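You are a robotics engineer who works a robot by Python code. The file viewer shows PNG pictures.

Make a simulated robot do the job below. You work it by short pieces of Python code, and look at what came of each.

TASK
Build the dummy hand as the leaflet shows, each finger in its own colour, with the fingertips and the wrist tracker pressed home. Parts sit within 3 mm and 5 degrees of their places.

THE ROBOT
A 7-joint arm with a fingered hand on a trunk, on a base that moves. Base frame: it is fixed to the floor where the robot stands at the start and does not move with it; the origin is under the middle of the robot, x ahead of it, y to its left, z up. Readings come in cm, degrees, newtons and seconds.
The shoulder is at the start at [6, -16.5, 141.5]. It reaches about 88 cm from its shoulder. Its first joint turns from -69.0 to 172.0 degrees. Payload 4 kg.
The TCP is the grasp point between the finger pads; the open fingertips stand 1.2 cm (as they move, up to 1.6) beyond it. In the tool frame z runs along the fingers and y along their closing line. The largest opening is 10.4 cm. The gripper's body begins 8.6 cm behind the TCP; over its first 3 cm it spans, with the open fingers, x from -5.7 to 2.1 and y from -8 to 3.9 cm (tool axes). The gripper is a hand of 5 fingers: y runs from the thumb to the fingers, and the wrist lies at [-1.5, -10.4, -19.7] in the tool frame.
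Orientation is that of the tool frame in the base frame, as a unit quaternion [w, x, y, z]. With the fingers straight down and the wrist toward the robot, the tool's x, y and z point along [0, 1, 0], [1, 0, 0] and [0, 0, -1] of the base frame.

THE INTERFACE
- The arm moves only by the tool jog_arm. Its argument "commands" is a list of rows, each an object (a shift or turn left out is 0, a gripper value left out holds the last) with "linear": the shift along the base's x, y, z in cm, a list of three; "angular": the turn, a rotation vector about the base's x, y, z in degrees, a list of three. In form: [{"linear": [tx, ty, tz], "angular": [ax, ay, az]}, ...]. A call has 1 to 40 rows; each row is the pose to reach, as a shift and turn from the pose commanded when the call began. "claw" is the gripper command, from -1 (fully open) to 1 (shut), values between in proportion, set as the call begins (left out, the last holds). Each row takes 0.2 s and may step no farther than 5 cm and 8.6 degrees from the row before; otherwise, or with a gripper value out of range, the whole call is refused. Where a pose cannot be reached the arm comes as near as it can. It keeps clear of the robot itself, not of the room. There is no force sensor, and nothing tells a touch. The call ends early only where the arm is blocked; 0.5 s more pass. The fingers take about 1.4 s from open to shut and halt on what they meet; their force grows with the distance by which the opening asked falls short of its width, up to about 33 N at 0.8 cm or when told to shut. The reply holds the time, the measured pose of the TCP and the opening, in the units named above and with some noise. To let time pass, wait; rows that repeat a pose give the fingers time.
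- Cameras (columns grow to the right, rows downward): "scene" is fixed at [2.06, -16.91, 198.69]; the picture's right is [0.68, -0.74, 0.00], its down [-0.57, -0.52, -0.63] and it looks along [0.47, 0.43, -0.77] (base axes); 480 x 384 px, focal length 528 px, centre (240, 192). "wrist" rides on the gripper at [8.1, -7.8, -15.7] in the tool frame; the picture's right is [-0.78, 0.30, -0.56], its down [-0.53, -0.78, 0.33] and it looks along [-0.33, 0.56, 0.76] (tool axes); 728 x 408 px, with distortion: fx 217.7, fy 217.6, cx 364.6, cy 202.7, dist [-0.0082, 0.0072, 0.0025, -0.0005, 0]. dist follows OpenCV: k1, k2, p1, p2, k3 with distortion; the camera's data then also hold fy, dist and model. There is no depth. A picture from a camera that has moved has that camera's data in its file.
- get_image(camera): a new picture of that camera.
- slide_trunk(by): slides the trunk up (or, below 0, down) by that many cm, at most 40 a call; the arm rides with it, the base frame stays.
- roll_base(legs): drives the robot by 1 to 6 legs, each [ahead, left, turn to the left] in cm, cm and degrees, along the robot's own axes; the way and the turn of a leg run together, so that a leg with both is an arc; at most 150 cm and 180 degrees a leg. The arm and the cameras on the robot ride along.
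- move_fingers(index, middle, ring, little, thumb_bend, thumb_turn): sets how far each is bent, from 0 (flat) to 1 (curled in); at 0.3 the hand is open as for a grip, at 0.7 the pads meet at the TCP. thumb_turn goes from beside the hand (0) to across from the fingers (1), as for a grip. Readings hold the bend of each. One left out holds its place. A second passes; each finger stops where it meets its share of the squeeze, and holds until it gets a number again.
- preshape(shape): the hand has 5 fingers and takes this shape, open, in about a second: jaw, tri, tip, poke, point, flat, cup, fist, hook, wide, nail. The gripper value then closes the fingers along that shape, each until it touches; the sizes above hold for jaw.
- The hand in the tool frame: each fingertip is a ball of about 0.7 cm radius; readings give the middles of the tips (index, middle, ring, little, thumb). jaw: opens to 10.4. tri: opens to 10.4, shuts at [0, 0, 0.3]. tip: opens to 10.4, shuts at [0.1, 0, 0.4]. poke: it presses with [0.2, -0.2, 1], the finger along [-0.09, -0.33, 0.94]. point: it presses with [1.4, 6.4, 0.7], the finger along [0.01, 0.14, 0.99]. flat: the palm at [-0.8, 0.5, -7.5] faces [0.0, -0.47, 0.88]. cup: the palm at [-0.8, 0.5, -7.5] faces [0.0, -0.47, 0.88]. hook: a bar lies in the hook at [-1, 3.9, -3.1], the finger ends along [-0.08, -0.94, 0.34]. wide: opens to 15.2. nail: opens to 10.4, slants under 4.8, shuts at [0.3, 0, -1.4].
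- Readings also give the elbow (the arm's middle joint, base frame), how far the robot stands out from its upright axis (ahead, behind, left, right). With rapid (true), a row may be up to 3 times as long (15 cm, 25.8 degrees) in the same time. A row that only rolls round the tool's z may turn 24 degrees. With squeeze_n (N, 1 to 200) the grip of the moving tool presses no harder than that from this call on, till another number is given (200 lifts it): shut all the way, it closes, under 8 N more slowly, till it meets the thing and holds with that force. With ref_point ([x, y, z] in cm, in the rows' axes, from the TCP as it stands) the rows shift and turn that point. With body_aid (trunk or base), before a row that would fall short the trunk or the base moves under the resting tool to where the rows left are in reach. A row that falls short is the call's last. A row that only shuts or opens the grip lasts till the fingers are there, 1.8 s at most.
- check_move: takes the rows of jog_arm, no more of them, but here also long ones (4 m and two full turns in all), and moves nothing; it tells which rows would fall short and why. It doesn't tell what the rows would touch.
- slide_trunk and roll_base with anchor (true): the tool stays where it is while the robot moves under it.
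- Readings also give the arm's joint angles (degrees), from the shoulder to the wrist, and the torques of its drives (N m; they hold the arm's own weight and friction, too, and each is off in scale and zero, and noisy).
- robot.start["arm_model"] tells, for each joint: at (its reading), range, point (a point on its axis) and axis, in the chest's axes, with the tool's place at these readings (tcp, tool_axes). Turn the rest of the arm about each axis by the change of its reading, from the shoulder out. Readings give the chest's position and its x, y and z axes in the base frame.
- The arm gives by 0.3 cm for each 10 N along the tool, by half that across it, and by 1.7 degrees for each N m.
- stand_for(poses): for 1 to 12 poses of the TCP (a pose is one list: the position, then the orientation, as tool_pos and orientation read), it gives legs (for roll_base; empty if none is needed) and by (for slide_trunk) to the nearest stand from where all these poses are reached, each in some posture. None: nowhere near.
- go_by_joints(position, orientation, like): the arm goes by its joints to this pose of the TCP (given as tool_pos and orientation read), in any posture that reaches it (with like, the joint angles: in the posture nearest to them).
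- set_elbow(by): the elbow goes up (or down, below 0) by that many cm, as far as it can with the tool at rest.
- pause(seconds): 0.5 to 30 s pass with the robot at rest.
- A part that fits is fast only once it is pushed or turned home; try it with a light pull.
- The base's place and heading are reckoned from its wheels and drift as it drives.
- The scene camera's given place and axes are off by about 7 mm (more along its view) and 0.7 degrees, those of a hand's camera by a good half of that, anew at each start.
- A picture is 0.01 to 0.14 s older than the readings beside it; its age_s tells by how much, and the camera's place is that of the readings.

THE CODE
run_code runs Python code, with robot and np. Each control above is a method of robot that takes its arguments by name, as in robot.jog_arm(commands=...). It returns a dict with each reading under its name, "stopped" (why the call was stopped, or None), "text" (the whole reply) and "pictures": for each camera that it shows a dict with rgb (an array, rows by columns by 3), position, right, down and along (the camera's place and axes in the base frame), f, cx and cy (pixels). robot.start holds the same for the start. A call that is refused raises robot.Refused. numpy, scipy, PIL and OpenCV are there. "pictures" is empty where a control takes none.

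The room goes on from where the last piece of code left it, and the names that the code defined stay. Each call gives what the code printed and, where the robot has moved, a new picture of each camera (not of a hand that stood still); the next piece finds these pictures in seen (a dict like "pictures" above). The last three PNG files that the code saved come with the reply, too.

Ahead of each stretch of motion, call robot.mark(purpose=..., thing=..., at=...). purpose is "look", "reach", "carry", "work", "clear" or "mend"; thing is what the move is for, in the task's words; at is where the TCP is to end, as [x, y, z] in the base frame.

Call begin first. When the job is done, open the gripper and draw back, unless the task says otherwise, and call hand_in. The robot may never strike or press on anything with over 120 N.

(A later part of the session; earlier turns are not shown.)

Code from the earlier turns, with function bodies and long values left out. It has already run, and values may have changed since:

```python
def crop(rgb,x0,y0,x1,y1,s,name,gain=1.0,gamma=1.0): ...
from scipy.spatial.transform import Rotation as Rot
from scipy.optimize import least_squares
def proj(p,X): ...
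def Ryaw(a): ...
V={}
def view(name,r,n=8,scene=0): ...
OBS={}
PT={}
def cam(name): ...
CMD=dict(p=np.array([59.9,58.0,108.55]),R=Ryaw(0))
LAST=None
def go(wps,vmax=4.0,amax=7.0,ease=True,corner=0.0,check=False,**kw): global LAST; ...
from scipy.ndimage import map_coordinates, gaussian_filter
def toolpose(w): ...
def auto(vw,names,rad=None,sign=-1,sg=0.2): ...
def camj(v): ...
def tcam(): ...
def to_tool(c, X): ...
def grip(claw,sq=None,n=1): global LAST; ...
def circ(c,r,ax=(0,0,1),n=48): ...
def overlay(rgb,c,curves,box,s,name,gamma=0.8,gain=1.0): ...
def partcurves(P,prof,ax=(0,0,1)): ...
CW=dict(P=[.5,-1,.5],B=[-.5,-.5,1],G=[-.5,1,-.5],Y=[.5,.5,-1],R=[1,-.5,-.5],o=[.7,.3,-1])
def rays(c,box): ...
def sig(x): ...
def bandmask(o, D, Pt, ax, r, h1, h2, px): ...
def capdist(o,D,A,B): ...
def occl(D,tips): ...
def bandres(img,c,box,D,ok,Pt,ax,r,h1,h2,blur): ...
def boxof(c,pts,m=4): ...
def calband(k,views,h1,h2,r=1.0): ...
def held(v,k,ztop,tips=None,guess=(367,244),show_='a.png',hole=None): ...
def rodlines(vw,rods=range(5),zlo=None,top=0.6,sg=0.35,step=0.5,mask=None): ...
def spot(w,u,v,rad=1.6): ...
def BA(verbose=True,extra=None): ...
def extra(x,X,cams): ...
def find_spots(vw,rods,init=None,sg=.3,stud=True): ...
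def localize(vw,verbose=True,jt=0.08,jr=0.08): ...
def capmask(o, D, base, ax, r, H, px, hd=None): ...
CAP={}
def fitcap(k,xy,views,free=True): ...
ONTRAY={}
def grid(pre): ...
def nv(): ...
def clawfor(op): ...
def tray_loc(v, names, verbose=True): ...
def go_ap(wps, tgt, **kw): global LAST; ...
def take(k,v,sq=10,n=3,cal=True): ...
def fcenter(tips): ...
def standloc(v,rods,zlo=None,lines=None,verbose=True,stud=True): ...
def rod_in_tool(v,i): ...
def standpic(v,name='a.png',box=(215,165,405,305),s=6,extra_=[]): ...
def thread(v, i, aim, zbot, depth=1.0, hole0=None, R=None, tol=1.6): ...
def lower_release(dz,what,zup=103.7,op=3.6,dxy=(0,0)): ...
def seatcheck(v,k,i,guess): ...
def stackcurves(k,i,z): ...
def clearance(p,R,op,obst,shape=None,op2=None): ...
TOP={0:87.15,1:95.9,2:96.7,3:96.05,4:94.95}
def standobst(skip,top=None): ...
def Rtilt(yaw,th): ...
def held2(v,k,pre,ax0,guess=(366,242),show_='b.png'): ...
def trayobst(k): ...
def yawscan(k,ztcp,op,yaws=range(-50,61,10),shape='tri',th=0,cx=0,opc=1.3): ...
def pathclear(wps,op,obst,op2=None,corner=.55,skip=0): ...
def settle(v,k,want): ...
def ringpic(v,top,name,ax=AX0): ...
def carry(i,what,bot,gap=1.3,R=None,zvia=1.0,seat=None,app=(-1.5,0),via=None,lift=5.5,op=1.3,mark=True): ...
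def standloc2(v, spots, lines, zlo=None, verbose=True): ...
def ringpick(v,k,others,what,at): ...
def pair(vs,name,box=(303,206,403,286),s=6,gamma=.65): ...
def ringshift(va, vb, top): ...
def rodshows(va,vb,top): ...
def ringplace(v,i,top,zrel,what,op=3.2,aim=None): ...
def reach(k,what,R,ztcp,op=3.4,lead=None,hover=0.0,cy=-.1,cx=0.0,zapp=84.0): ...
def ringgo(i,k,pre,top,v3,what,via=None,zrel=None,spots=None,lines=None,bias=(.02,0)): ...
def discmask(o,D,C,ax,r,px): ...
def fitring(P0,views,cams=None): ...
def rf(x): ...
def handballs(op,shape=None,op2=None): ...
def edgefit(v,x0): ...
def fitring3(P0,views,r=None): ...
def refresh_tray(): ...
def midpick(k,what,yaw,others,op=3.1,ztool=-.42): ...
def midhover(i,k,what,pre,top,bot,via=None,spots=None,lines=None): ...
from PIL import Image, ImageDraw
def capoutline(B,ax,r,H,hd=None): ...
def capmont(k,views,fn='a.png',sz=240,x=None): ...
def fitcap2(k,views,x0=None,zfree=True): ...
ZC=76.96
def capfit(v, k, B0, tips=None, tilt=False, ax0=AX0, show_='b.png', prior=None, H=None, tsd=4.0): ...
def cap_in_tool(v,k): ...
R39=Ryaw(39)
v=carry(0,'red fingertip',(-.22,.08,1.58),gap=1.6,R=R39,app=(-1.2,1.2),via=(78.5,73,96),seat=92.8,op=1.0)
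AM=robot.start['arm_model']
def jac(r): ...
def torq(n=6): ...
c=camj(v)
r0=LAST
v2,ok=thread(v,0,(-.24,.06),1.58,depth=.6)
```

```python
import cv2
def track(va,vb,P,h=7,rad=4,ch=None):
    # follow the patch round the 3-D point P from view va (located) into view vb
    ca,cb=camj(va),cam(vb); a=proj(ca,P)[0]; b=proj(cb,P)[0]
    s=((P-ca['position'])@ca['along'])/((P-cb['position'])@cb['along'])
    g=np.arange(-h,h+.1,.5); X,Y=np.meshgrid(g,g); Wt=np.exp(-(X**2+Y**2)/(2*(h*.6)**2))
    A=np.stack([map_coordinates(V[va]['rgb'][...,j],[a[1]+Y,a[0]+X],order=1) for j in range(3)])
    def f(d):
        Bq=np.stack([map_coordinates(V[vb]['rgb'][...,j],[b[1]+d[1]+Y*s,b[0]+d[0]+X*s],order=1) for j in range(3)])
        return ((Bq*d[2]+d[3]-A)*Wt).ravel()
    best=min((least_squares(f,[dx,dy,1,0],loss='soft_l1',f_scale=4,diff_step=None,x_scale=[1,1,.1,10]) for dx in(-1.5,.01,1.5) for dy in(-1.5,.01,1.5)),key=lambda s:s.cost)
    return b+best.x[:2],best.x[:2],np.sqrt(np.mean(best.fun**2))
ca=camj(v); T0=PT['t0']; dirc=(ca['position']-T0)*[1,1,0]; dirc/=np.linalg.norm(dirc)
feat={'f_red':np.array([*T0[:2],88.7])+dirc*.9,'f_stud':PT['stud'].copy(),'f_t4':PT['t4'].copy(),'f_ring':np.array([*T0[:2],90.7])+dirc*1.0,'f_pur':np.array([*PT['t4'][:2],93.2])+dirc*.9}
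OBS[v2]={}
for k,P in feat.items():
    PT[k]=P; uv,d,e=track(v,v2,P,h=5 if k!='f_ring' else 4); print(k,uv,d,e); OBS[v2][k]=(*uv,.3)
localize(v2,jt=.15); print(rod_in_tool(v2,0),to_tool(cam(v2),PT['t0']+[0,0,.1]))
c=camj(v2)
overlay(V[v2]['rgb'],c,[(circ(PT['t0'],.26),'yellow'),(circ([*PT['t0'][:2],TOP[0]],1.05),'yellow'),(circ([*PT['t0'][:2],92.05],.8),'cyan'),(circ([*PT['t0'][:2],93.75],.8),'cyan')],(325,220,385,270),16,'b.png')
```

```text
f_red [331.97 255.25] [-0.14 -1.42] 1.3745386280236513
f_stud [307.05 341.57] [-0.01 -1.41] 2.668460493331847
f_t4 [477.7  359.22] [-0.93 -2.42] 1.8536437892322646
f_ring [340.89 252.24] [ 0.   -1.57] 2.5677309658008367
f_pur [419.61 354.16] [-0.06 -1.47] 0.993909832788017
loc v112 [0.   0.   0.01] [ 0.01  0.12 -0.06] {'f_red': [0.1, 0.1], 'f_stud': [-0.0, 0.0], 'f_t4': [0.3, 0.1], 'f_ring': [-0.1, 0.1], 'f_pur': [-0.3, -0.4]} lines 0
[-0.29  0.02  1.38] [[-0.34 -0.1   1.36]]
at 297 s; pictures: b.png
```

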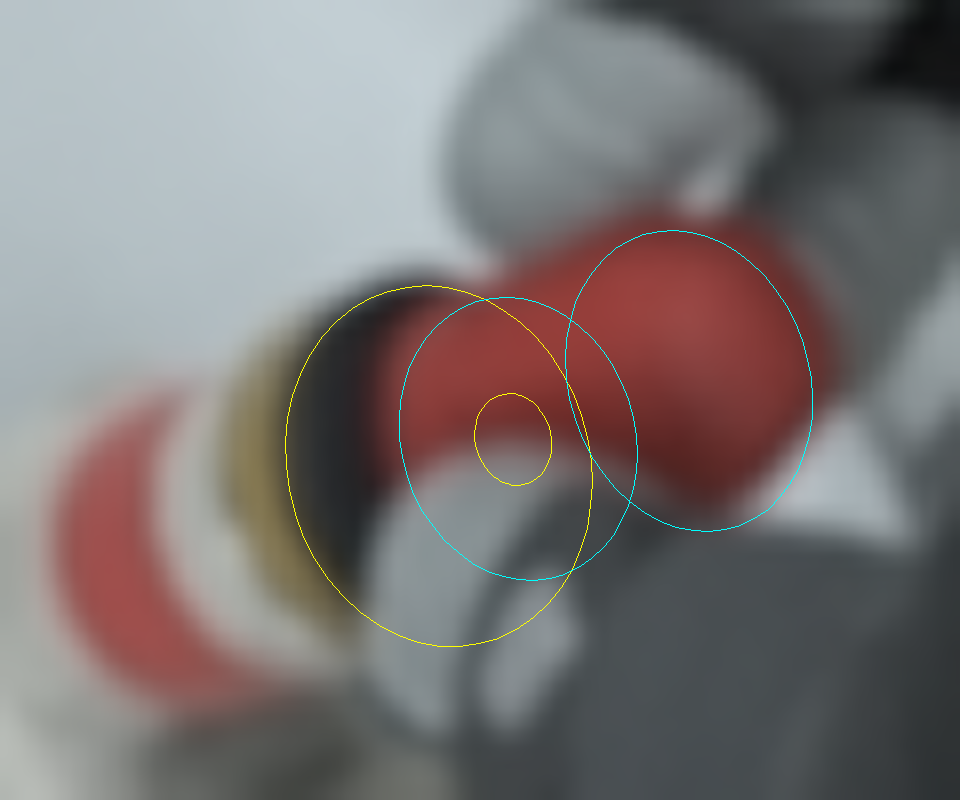

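```python
def follow(v0,v1,verbose=False):
    OBS[v1]={}
    for k,P in feat.items():
        uv,d,e=track(v0,v1,P,h=5 if k!='f_ring' else 4)
        if verbose: print(k,uv,d,e)
        if e<6 and 6<uv[1]<400: OBS[v1][k]=(*uv,.3)
    localize(v1,jt=.15)
robot.mark(purpose='work',thing='red fingertip',at=[85.7,68.3,92.8])
grip(1,25,2)
r=go([(CMD['p']-[0,0,.42],None)],vmax=.15,ease=False,claw=1,squeeze_n=25); print(r['joint torques'],r['fingertips'])
v3=nv(); view(v3,r,n=8); follow(v,v3); print(rod_in_tool(v3,0))
B3,ax3=capfit(v3,'Rt',(-.22,.08,1.58),tilt=True); crop(V[v3]['rgb'],300,200,420,290,8,'a.png')
```

```text
t 297.7 None open 0.78 tips [[0.49, 1.2, 0.42], [-1.1, 1.12, 0.37], [0.03, -1.04, 0.18]] [85.59, 68.41, 93.4]
t 298.6 pos [85.7, 68.53, 93.17] err [0.03 0.24 0.43] rot err [0.15 0.05 0.07] q [ 71.   1. -80.  44.  66. -46.   5.] elb [ 54.  41. 118.]
[23.02, 0.16, 3.25, -0.35, -0.26, 0.33, -0.06] [[0.49, 1.2, 0.42], [-1.1, 1.12, 0.37], [-2.71, 0.47, 0.1], [-4.32, 0.71, -1.22], [0.03, -1.04, 0.18]]
loc v113 [0.02 0.03 0.01] [-0.01  0.12 -0.03] {'f_red': [-0.2, 0.2], 'f_stud': [-0.1, 0.1], 'f_t4': [-0.0, 0.1], 'f_ring': [0.2, 0.0], 'f_pur': [0.1, -0.3]} lines 0
[-0.3   0.    1.11]
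v113 Rt base [-0.25  0.05  1.56] mid [-0.34  0.25  0.28] tilt [ 4.27 -8.83] rms 9.8
at 299 s; pictures: scene, wrist, b.png, a.png
```

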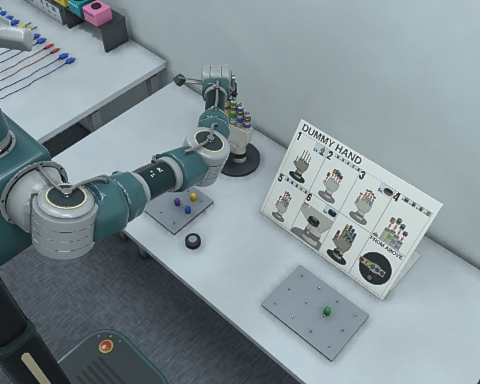

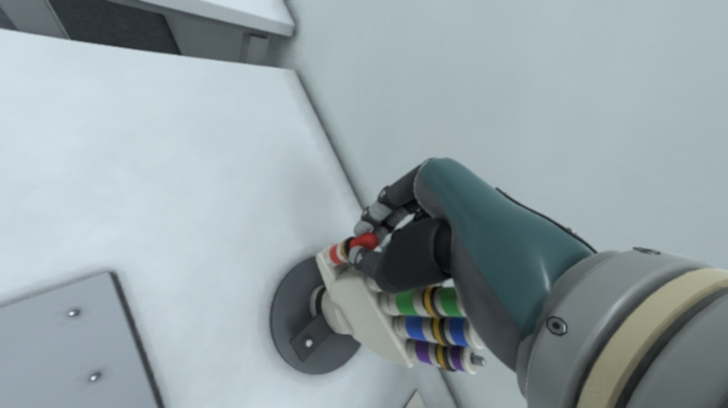

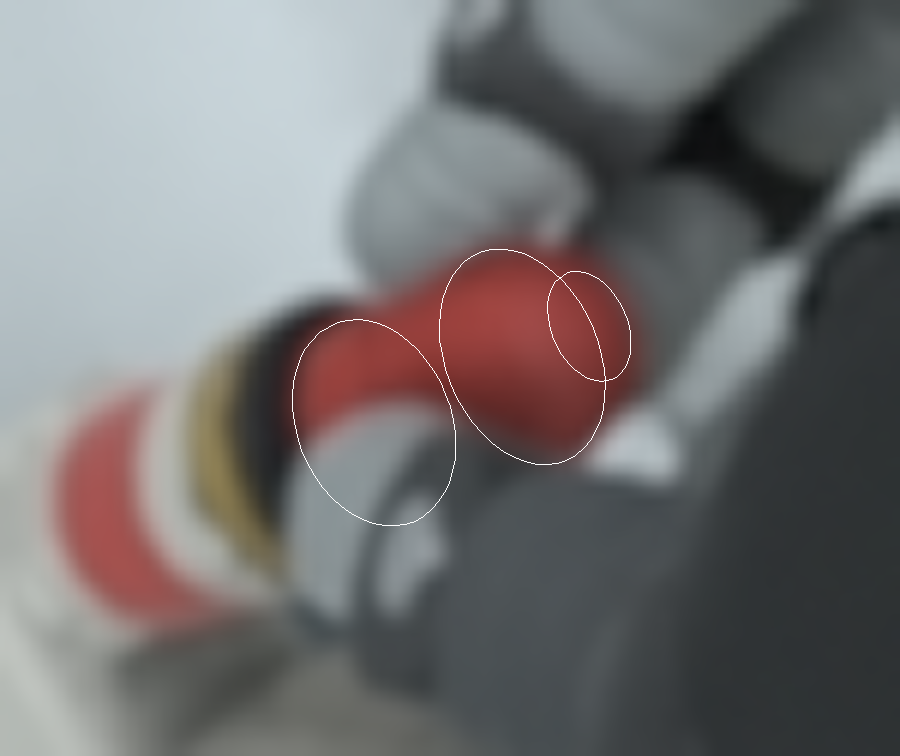

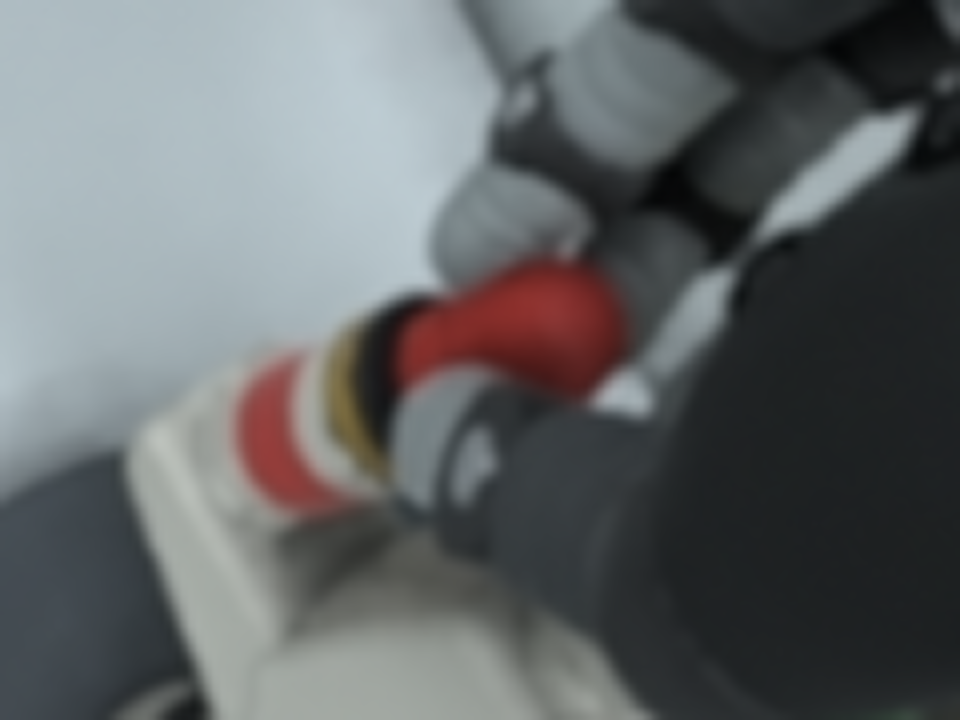

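```python
def occl2(D,tips):
    o=tcam()['position']; th=np.array(tips[4]); ix=np.array(tips[0])
    return (capdist(o,D,th,th+np.array([0.1,-0.9,-1.8]))<1.0)|(capdist(o,D,th+np.array([0.1,-0.9,-1.8]),th+np.array([0.3,-1.2,-5]))<1.15)|(capdist(o,D,ix,ix+np.array([0,1.3,-1.2]))<.82)
def chroma(v,k,box=(335,222,390,265),s=10):
    im=(V[v]['rgb']@np.array(CW[k[0]]))[box[1]:box[3],box[0]:box[2]]
    return Image.fromarray(np.clip(im*255/np.percentile(im,98),0,255).astype(np.uint8)).resize(((box[2]-box[0])*s,(box[3]-box[1])*s),Image.BICUBIC).convert('RGB')
def rgbc(v,box=(335,222,390,265),s=10,g=1.0):
    im=V[v]['rgb'][box[1]:box[3],box[0]:box[2]]; im=255*(im/255)**g
    return Image.fromarray(np.clip(im,0,255).astype(np.uint8)).resize(((box[2]-box[0])*s,(box[3]-box[1])*s),Image.LANCZOS)
def mont(ims,n,fn,grid=50):
    w,h=ims[0].size; M=Image.new('RGB',(n*w,((len(ims)+n-1)//n)*h))
    for j,im in enumerate(ims):
        if grid:
            d=ImageDraw.Draw(im)
            for x in range(0,w,grid):
                for y in range(0,h,grid): d.point((x,y),fill='cyan')
        M.paste(im,((j%n)*w,(j//n)*h))
    M.save(fn)
mont([rgbc(k,g=.7) for k in('v109','v111','v112','v113')],2,'a.png')
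_o=occl; occl=occl2
for k in('v109','v110','v111','v112','v113'): capfit(k,'Rt',(-.22,.08,1.58),tips=V['v111' if k=='v109' else k]['read']['fingertips'],tilt=True,tsd=15,show_=None)
```

```text
v109 Rt base [-0.08  0.16  1.57] mid [-0.21  0.28  0.28] tilt [ 5.79 -5.42] rms 2.4
v110 Rt base [-0.17 -0.    1.57] mid [-0.25  0.13  0.28] tilt [ 3.2  -5.78] rms 2.5
v111 Rt base [-0.23 -0.07  1.57] mid [-0.26  0.1   0.28] tilt [ 1.47 -7.68] rms 4.2
v112 Rt base [-0.17 -0.05  1.57] mid [-0.29  0.1   0.28] tilt [ 5.13 -6.43] rms 7.3
v113 Rt base [-0.22  0.    1.55] mid [-0.35  0.24  0.28] tilt [  5.74 -10.68] rms 10.7
at 299 s; pictures: a.png
```

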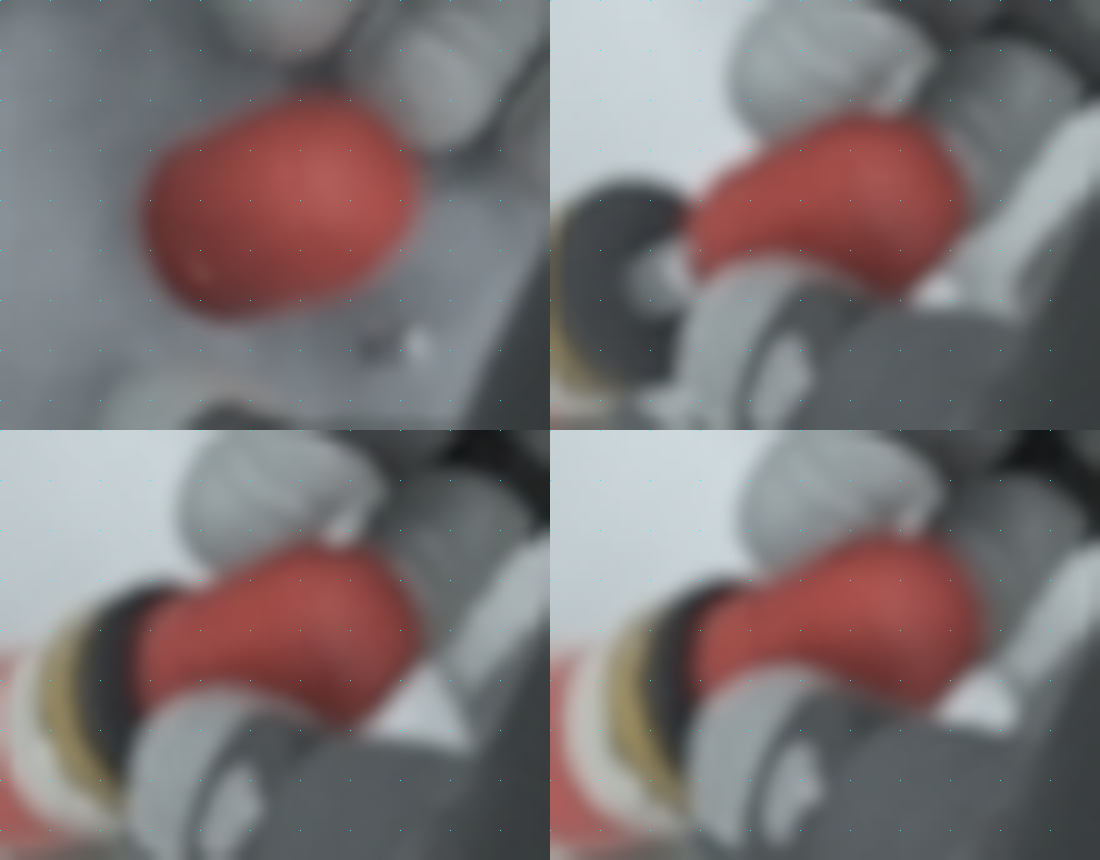

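```python
r=go([(CMD['p']-[0,0,.7],None)],vmax=.18,ease=False,claw=1,squeeze_n=25); print(r['joint torques'],r['fingertips'])
v4=nv(); view(v4,r,n=8); follow(v,v4); print(rod_in_tool(v4,0))
B4,ax4=capfit(v4,'Rt',(-.22,.08,1.58),tilt=True,show_=None); mont([rgbc(k,box=(325,222,390,268),s=9,g=.7) for k in('v111','v112','v113',v4)],2,'a.png',45)
```

```text
t 299.7 pos [85.79, 68.56, 92.7] err [0.12 0.27 0.66] rot err [ 0.1  -0.05  0.07] q [ 71.   0. -80.  43.  66. -46.   5.] elb [ 54.  41. 118.]
[20.35, 0.37, 2.38, -0.89, -0.37, 0.24, -0.1] [[0.49, 1.2, 0.42], [-1.05, 1.02, 0.28], [-2.71, 0.47, 0.1], [-4.32, 0.71, -1.22], [0.01, -1.25, 0.27]]
loc v114 [-0.02  0.03  0.02] [0.12 0.06 0.03] {'f_red': [-0.3, 0.2], 'f_stud': [-0.4, -0.4], 'f_t4': [0.2, -0.0], 'f_ring': [0.2, 1.0], 'f_pur': [0.2, -0.4]} lines 0
[-0.24  0.03  0.66]
v114 Rt base [-0.25  0.02  1.57] mid [-0.35  0.17  0.28] tilt [ 4.45 -6.73] rms 10.8
at 300 s; pictures: scene, wrist, a.png
```

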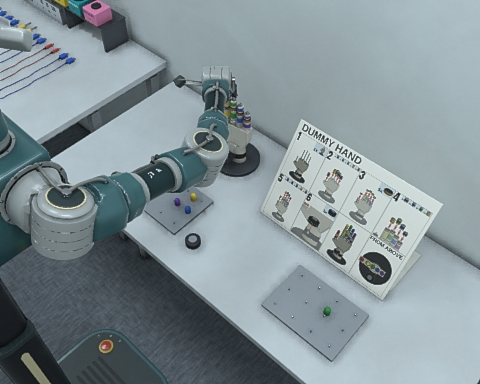

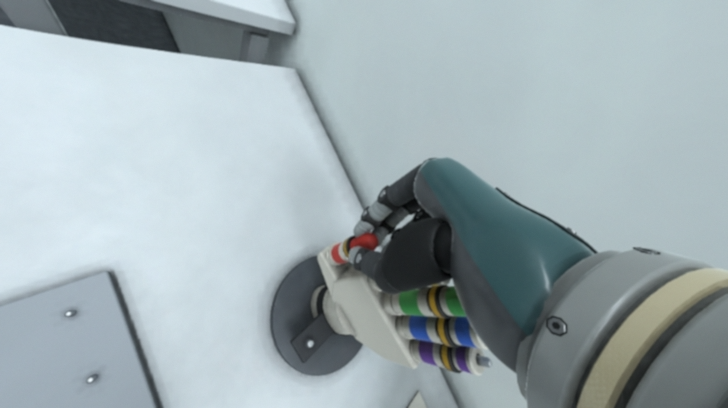

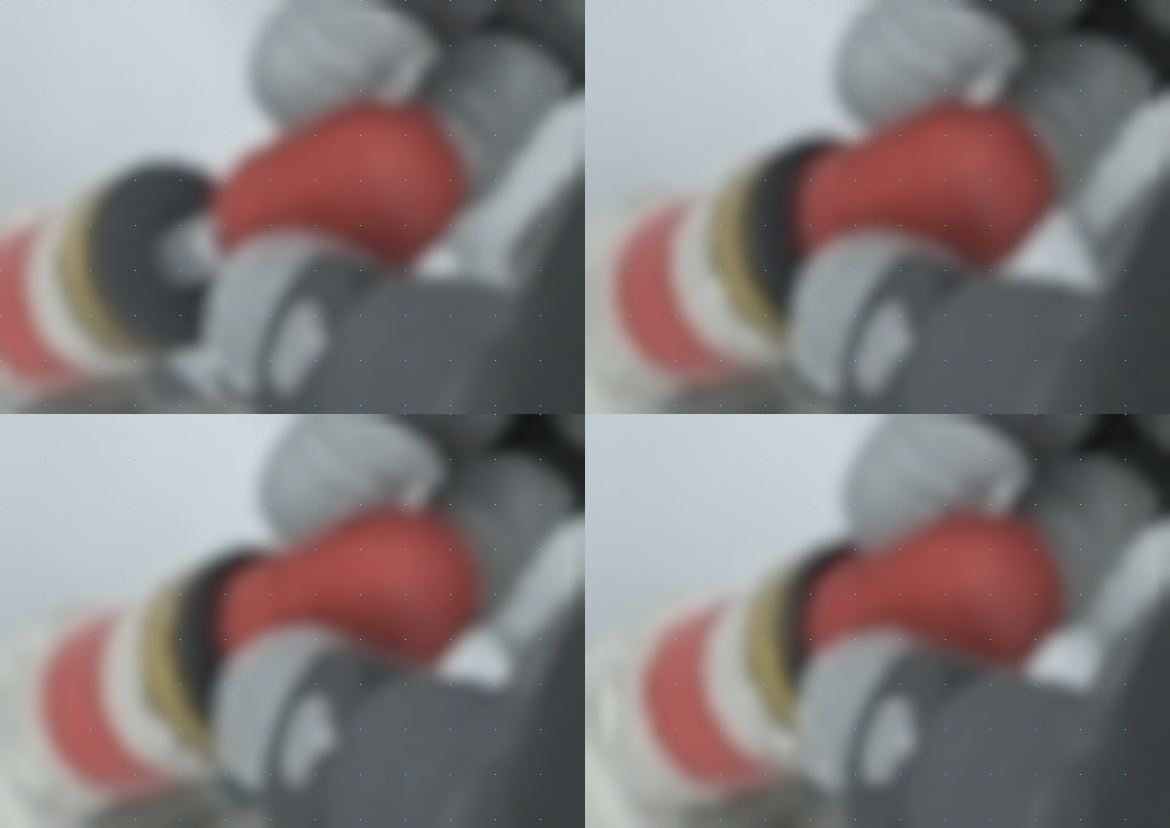

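```python
r=go([(CMD['p']-[0,0,.5],None)],vmax=.18,ease=False,claw=1,squeeze_n=25); print(r['joint torques'],r['fingertips'])
v5=nv(); view(v5,r,n=8); follow(v,v5); print(rod_in_tool(v5,0))
B5,ax5=capfit(v5,'Rt',(-.22,.08,1.58),tilt=True,show_=None); mont([rgbc(k,box=(325,222,390,268),s=9,g=.7) for k in('v113',v4,v5)],2,'a.png',45)
```

```text
t 300.7 pos [85.69, 68.37, 92.63] err [0.02 0.08 1.09] rot err [ 0.36 -0.3  -0.18] q [ 70.   0. -79.  42.  66. -45.   4.] elb [ 54.  41. 117.]
[14.92, 0.35, 0.45, -1.48, -0.43, -0.18, -0.13] [[0.54, 1.0, 0.39], [-1.05, 1.02, 0.28], [-2.71, 0.47, 0.1], [-4.32, 0.71, -1.22], [-0.04, -1.18, 0.29]]
loc v115 [-0.03  0.02  0.02] [ 0.13  0.03 -0.01] {'f_red': [-0.4, 0.0], 'f_stud': [-0.3, -0.4], 'f_t4': [0.2, -0.0], 'f_ring': [0.1, 1.1], 'f_pur': [0.2, -0.3]} lines 0
[-0.22  0.02  0.59]
v115 Rt base [-0.22  0.02  1.57] mid [-0.35  0.11  0.28] tilt [ 5.67 -4.16] rms 11.1
at 301 s; pictures: scene, wrist, a.png
```

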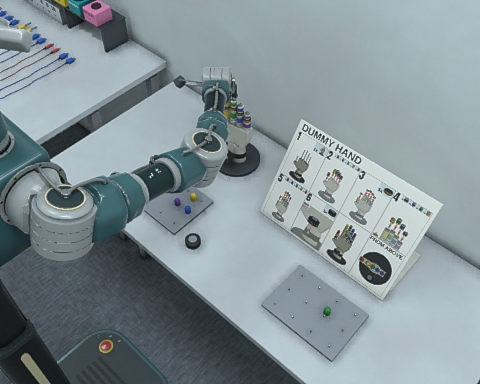

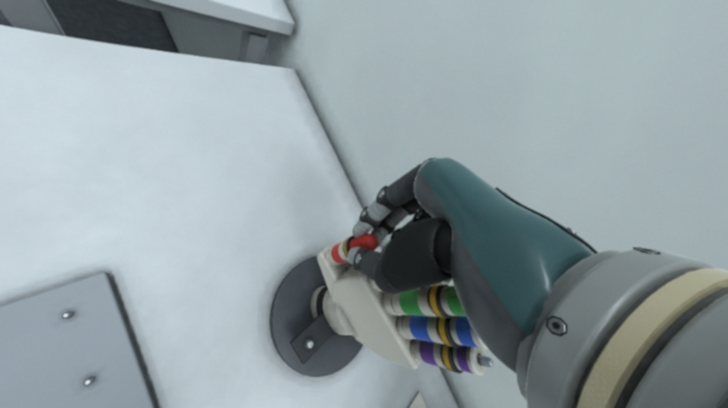

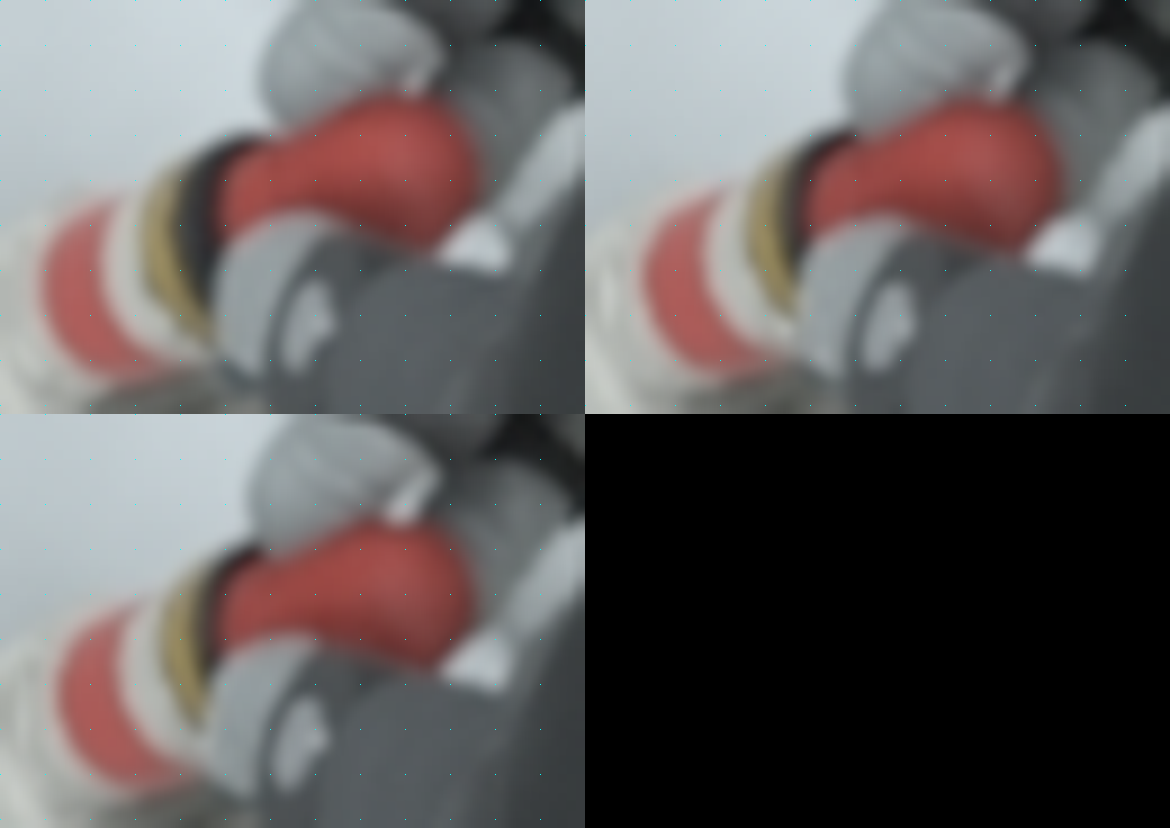

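```python
r=go([(np.array([*CMD['p'][:2],93.02]),None)],vmax=.5,ease=False,claw=1,squeeze_n=25); print(r['joint torques'],r['fingertips'])
v6=nv(); view(v6,r,n=8); follow(v,v6); print(rod_in_tool(v6,0))
B6,ax6=capfit(v6,'Rt',(-.22,.08,1.58),tilt=True,show_=None); mont([rgbc(k,box=(325,222,390,268),s=9,g=.7) for k in(v5,v6)],2,'a.png',45)
```

```text
t 301.6 pos [85.73, 68.33, 92.95] err [ 0.06  0.04 -0.07] rot err [ 0.05  0.1  -0.18] q [ 71.   1. -79.  44.  66. -46.   6.] elb [ 54.  41. 117.]
[32.49, -0.23, 5.52, 1.02, -0.16, 0.96, 0.06] [[0.54, 1.0, 0.39], [-1.12, 1.04, 0.39], [-2.71, 0.47, 0.1], [-4.32, 0.71, -1.22], [0.11, -1.12, 0.14]]
loc v116 [-0.01  0.02  0.  ] [0.08 0.03 0.12] {'f_red': [-0.3, -0.1], 'f_stud': [-0.3, -0.5], 'f_t4': [-0.2, -0.4], 'f_ring': [0.2, 0.4], 'f_pur': [0.8, 0.6]} lines 0
[-0.21  0.06  0.79]
v116 Rt base [-0.15  0.02  1.57] mid [-0.24  0.11  0.28] tilt [ 4. -4.] rms 11.7
at 302 s; pictures: scene, wrist, a.png
```

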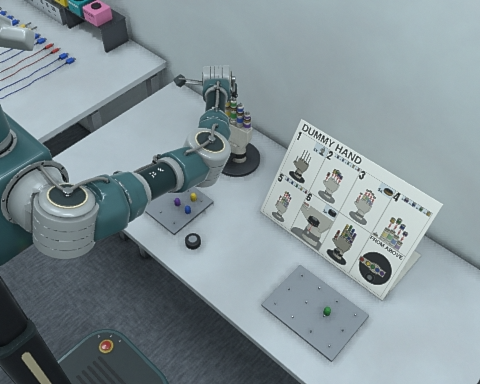

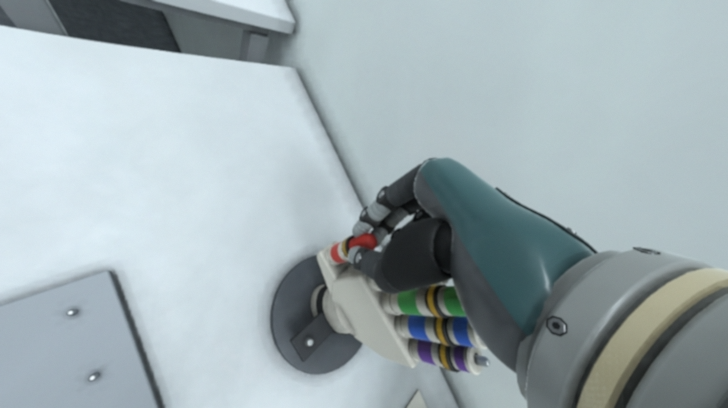

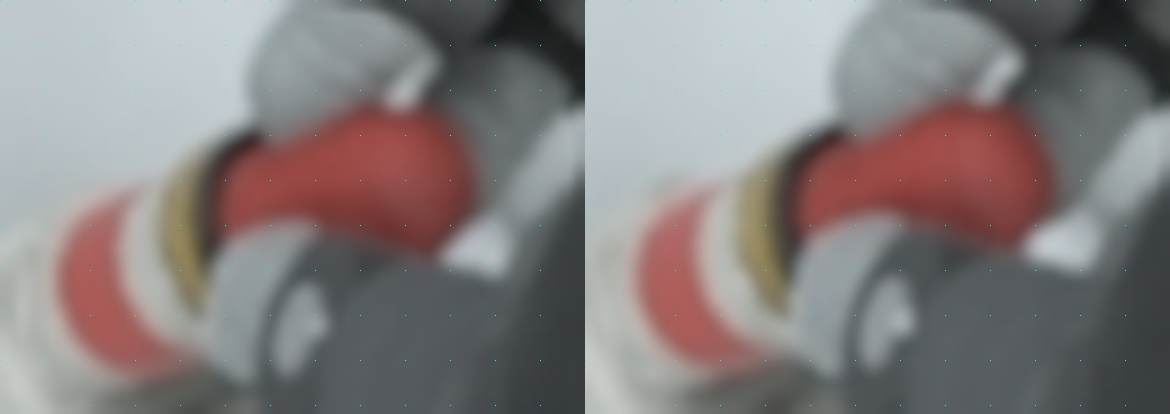

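```python
print([(k,V[k]['read']['joint torques'][0],V[k]['tcp'][2]) for k in('v43','v44','v45','v111')])
p0=CMD['p'].copy()
wps=[(p0+[0,0,2.6],None),(p0+[-1.5,1.8,3.3],None),(np.array([81.5,71.5,96.5]),None)]
ob=standobst(0); ob['cap0']=(*PT['t0'][:2],.82,93.75)
print(pathclear(wps,2.7,ob))
robot.mark(purpose='clear',thing='red fingertip',at=[81.5,71.5,96.5])
grip(clawfor(2.7),200)
r=go(wps,vmax=2.0,corner=.3); v7=nv(); view(v7,r,n=8); print(r['joint torques'])
standloc2(v7,[],[]); c=camj(v7)
overlay(V[v7]['rgb'],c,[(L,'white') for L in capoutline([*PT['t0'][:2],TOP[0]],[0,0,1],.8,2.5)],(330,230,480,380),7,'a.png')
```

```text
[('v43', 31.03, np.float64(95.31)), ('v44', 30.19, np.float64(92.18)), ('v45', 30.11, np.float64(96.28)), ('v111', 30.33, np.float64(95.14))]
(0.49, 'cap0', [0.0, -2.2, 0.3], [85.7, 68.3, 93.9])
t 303.1 None open 2.61 tips [[0.61, 2.1, 0.41], [-1.15, 1.92, 0.41], [0.0, -2.19, 0.41]] [85.8, 68.37, 93.06]
t 304.7 pos [81.5, 71.53, 96.55] err [0.   0.03 0.05] rot err [-0.15 -0.05 -0.08] q [ 73.   4. -82.  59.  59. -52.  21.] elb [ 54.  39. 118.]
[28.71, -0.19, 6.86, 1.02, -0.02, 0.48, 0.09]
loc v117 [ 0.02 -0.    0.  ] [ 0.01  0.03 -0.01] {'stud': [0.1, 0.1]} lines 0
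at 305 s; pictures: scene, wrist, a.png
```

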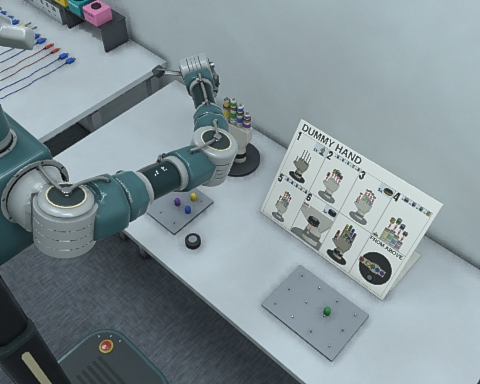

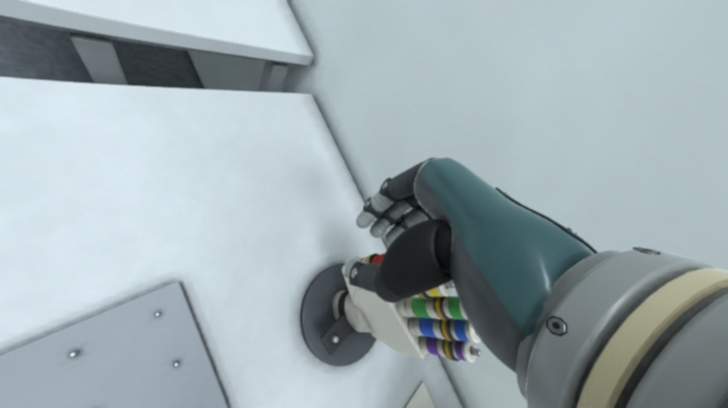

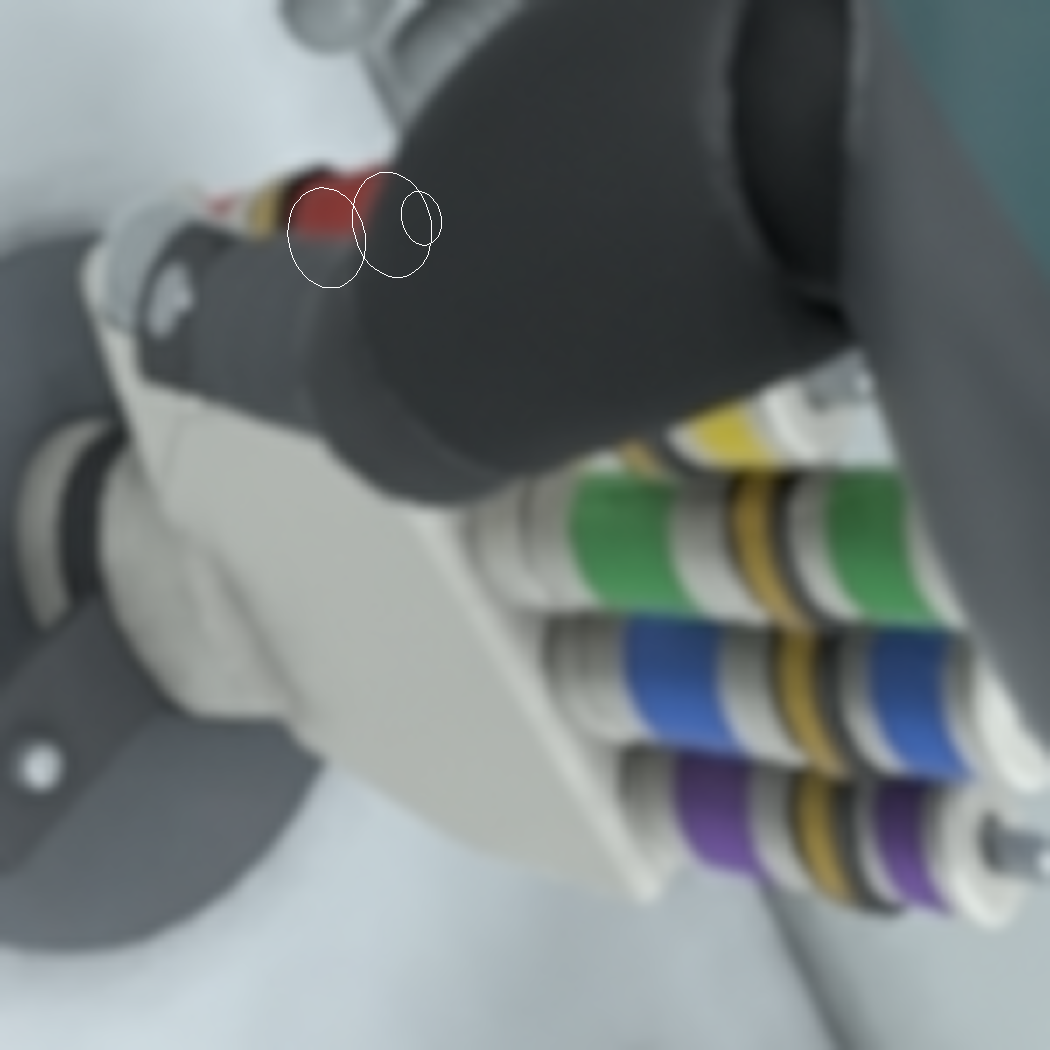

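```python
CAPPED={0}
_so=standobst
def standobst(skip,top=None):
    o=_so(skip,top)
    for i in range(1,5):
        if 'stack%d'%i in o:
            T=PT['t%d'%i]; o['stack%d'%i]=(T[0],T[1],1.0,TOP[i]); o['ring%d'%i]=(T[0],T[1],1.1,{1:96.75,2:97.5,3:96.75,4:95.6}[i])
    for i in CAPPED:
        if i!=skip: T=PT['t%d'%i]; o['cap%d'%i]=(T[0],T[1],.82,TOP[i]+2.5)
    return o
def cappick(k,what,yaw,hg=1.72,op=2.9,lead=None):
    v=reach(k,what,Ryaw(yaw),ZC+hg,op=op,cx=0,cy=-.03,lead=lead)
    pre=cap_in_tool(v,k); pre[2]=(pre[2]+hg)/2; print('pre',pre,[LAST['fingertips'][j] for j in(0,1,4)])
    B,ax=capfit(v,k,pre,show_=None); crop(V[v]['rgb'],290,180,450,340,5,'d.png')
    if np.linalg.norm(B[:2]-[0,.03])>.33: print('off centre'); return v,B,None
    r=grip(1,10,3); del ONTRAY[k]; v2=nv(); view(v2,r,n=8); print(fcenter(r['fingertips']))
    B[2]=(2*B[2]+cap_in_tool(v2,k)[2])/3
    capfit(v,k,B,tips=r['fingertips'],tilt=True,tsd=15,show_=None)
    capfit(v2,k,B,tilt=True,tsd=15,show_=None); B1,_=capfit(v2,k,B)
    return v2,B,B1
x,y=CAP['Yt'][:2]
robot.mark(purpose='reach',thing='yellow fingertip',at=[round(x,1),round(y,1),78.7])
r=robot.preshape(shape='tri'); SHAPE='tri'; print(r['fingertips'],r['tool_pos'])
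v,B,B1=cappick('Yt','yellow fingertip',8.2,lead=[])
```

```text
[[0.85, 5.89, 0.32], [-0.88, 5.82, 0.44], [-2.5, -0.85, -5.04], [-3.72, -0.89, -5.84], [-0.05, -5.93, 0.15]] [81.5, 71.52, 96.55]
path clearance (2.11, 'stack1', [-4.1, 2.2, -5.0], [78.9, 69.4, 94.5]) (1.23, 'Bt', [0.0, -2.3, 0.3], [65.6, 58.7, 80.6])
t 308.6 pos [65.76, 58.71, 78.74] err [ 0.14  0.05 -0.03] rot err [0.08 0.09 0.24] q [ 49.  25. -90.  94.  13. -65.  79.] elb [ 45.  26. 107.]
pre [0.14 0.09 1.78] [[0.82, 2.11, 0.4], [-0.85, 2.18, 0.38], [-0.01, -2.16, 0.36]]
v118 Yt base [0.03 0.22 1.78] mid [0.03 0.22 0.48] tilt [ 0. -0.] rms 4.7
t 310.5 None open 1.09 tips [[0.87, 1.01, 0.41], [-0.95, 1.09, 0.29], [0.0, -1.37, 0.24]] [65.77, 58.72, 78.78]
[-0.09  0.01  1.38]
v118 Yt base [0.14 0.1  1.8 ] mid [-0.    0.23  0.52] tilt [ 6.2  -5.96] rms 3.6
v119 Yt base [ 0.01 -0.05  1.81] mid [-0.07  0.05  0.52] tilt [ 3.48 -4.64] rms 3.6
v119 Yt base [-0.07  0.06  1.82] mid [-0.07  0.06  0.52] tilt [ 0. -0.] rms 3.9
at 310 s; pictures: scene, wrist, d.png, b.png
```

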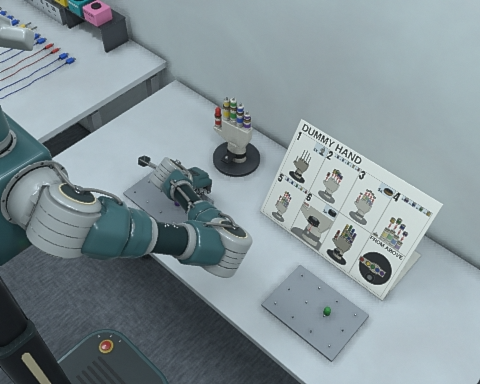

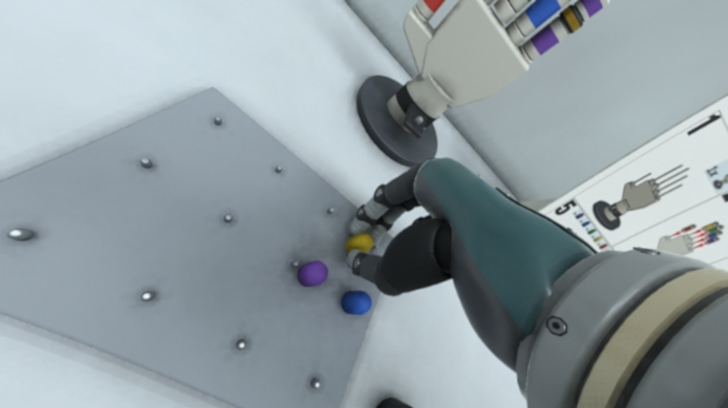

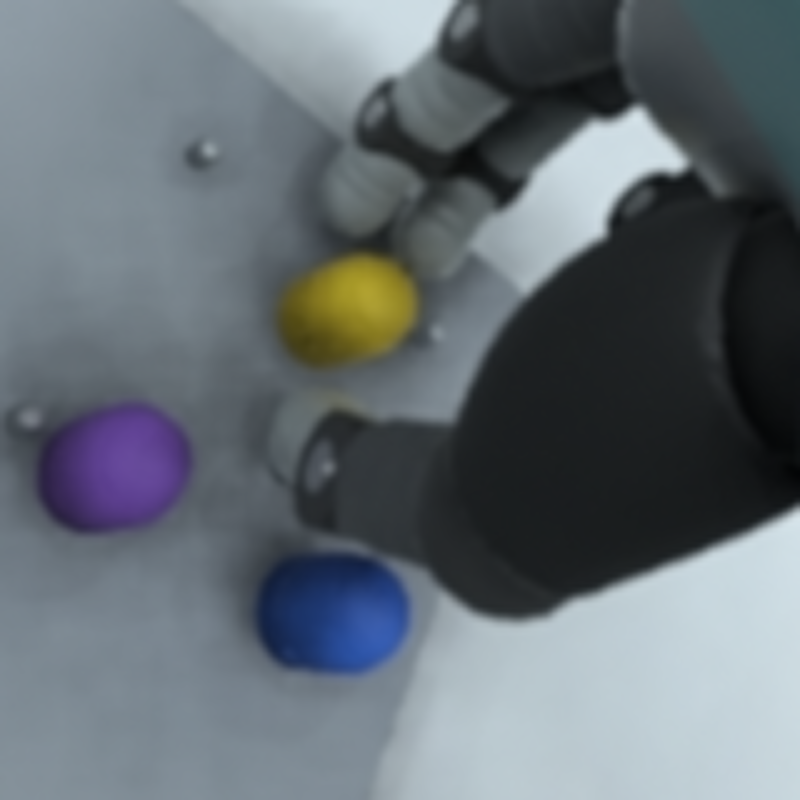

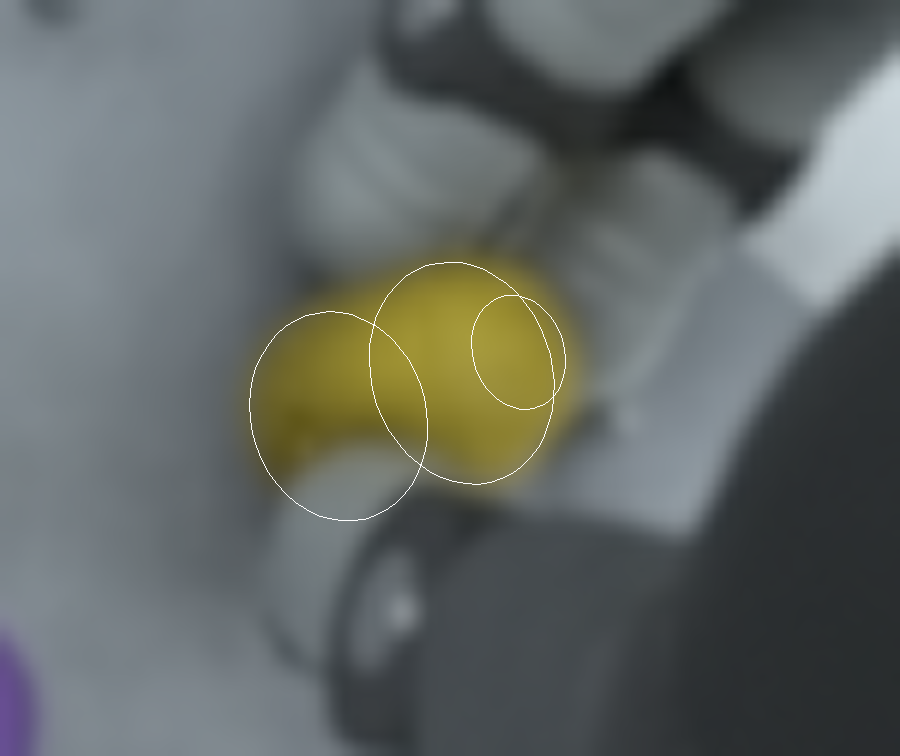

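```python
def rodpic(v,i,fn='a.png',s=18,h=22):
    c=camj(v); T=PT['t%d'%i]; u,w_=proj(c,T)[0]; b=(int(u)-h-8,int(w_)-h,int(u)+h,int(w_)+h)
    overlay(V[v]['rgb'],c,[(circ(T,.26),'red'),(circ([*T[:2],TOP[i]],.3),'yellow'),(circ([*T[:2],TOP[i]],.92),'yellow')],b,s,fn)
def caphover(i,k,what,B1,gap=2.2,via=None):
    v=carry(i,what,B1,gap=gap,seat=TOP[i]+B1[2],op=1.0,via=via)
    capfit(v,k,B1,tilt=True,tsd=15,show_=None); B2,_=capfit(v,k,B1); print(fcenter(LAST['fingertips']))
    standloc2(v,[],[]); print('rod',rod_in_tool(v,i),'raw',to_tool(cam(v),PT['t%d'%i]+[0,0,.1])); rodpic(v,i); print(LAST['joint torques'])
    return v,B2
v,B2=caphover(1,'Yt','yellow fingertip',B1)
```

```text
path clearance (2.19, 'rod2', [-0.9, 1.2, 0.4], [86.1, 65.0, 103.7])
t 313.1 pos [86.19, 65.01, 103.78] err [0.07 0.03 0.1 ] rot err [ 0.    0.   -0.17] q [ 77.   6. -75.  60.  45. -70.  48.] elb [ 55.  38. 121.]
tips [[0.87, 1.01, 0.41], [-0.95, 1.09, 0.29], [-2.49, -0.37, -6.6], [-3.76, -0.56, -7.19], [0.0, -1.37, 0.24]]
v120 Yt base [-0.1   0.01  1.82] mid [-0.06  0.04  0.52] tilt [-1.48 -1.43] rms 4.0
v120 Yt base [-0.08  0.03  1.82] mid [-0.08  0.03  0.52] tilt [-0. -0.] rms 4.1
[-0.09  0.01  1.38]
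loc v120 [-0.    0.01 -0.01] [-0.01 -0.01 -0.  ] {'stud': [-0.1, -0.0]} lines 0
rod [-0.08  0.12  4.16] raw [[-0.06  0.12  4.17]]
[29.63, 0.48, 6.35, 1.09, -0.39, 0.45, 0.1]
at 313 s; pictures: scene, wrist, b.png, a.png
```

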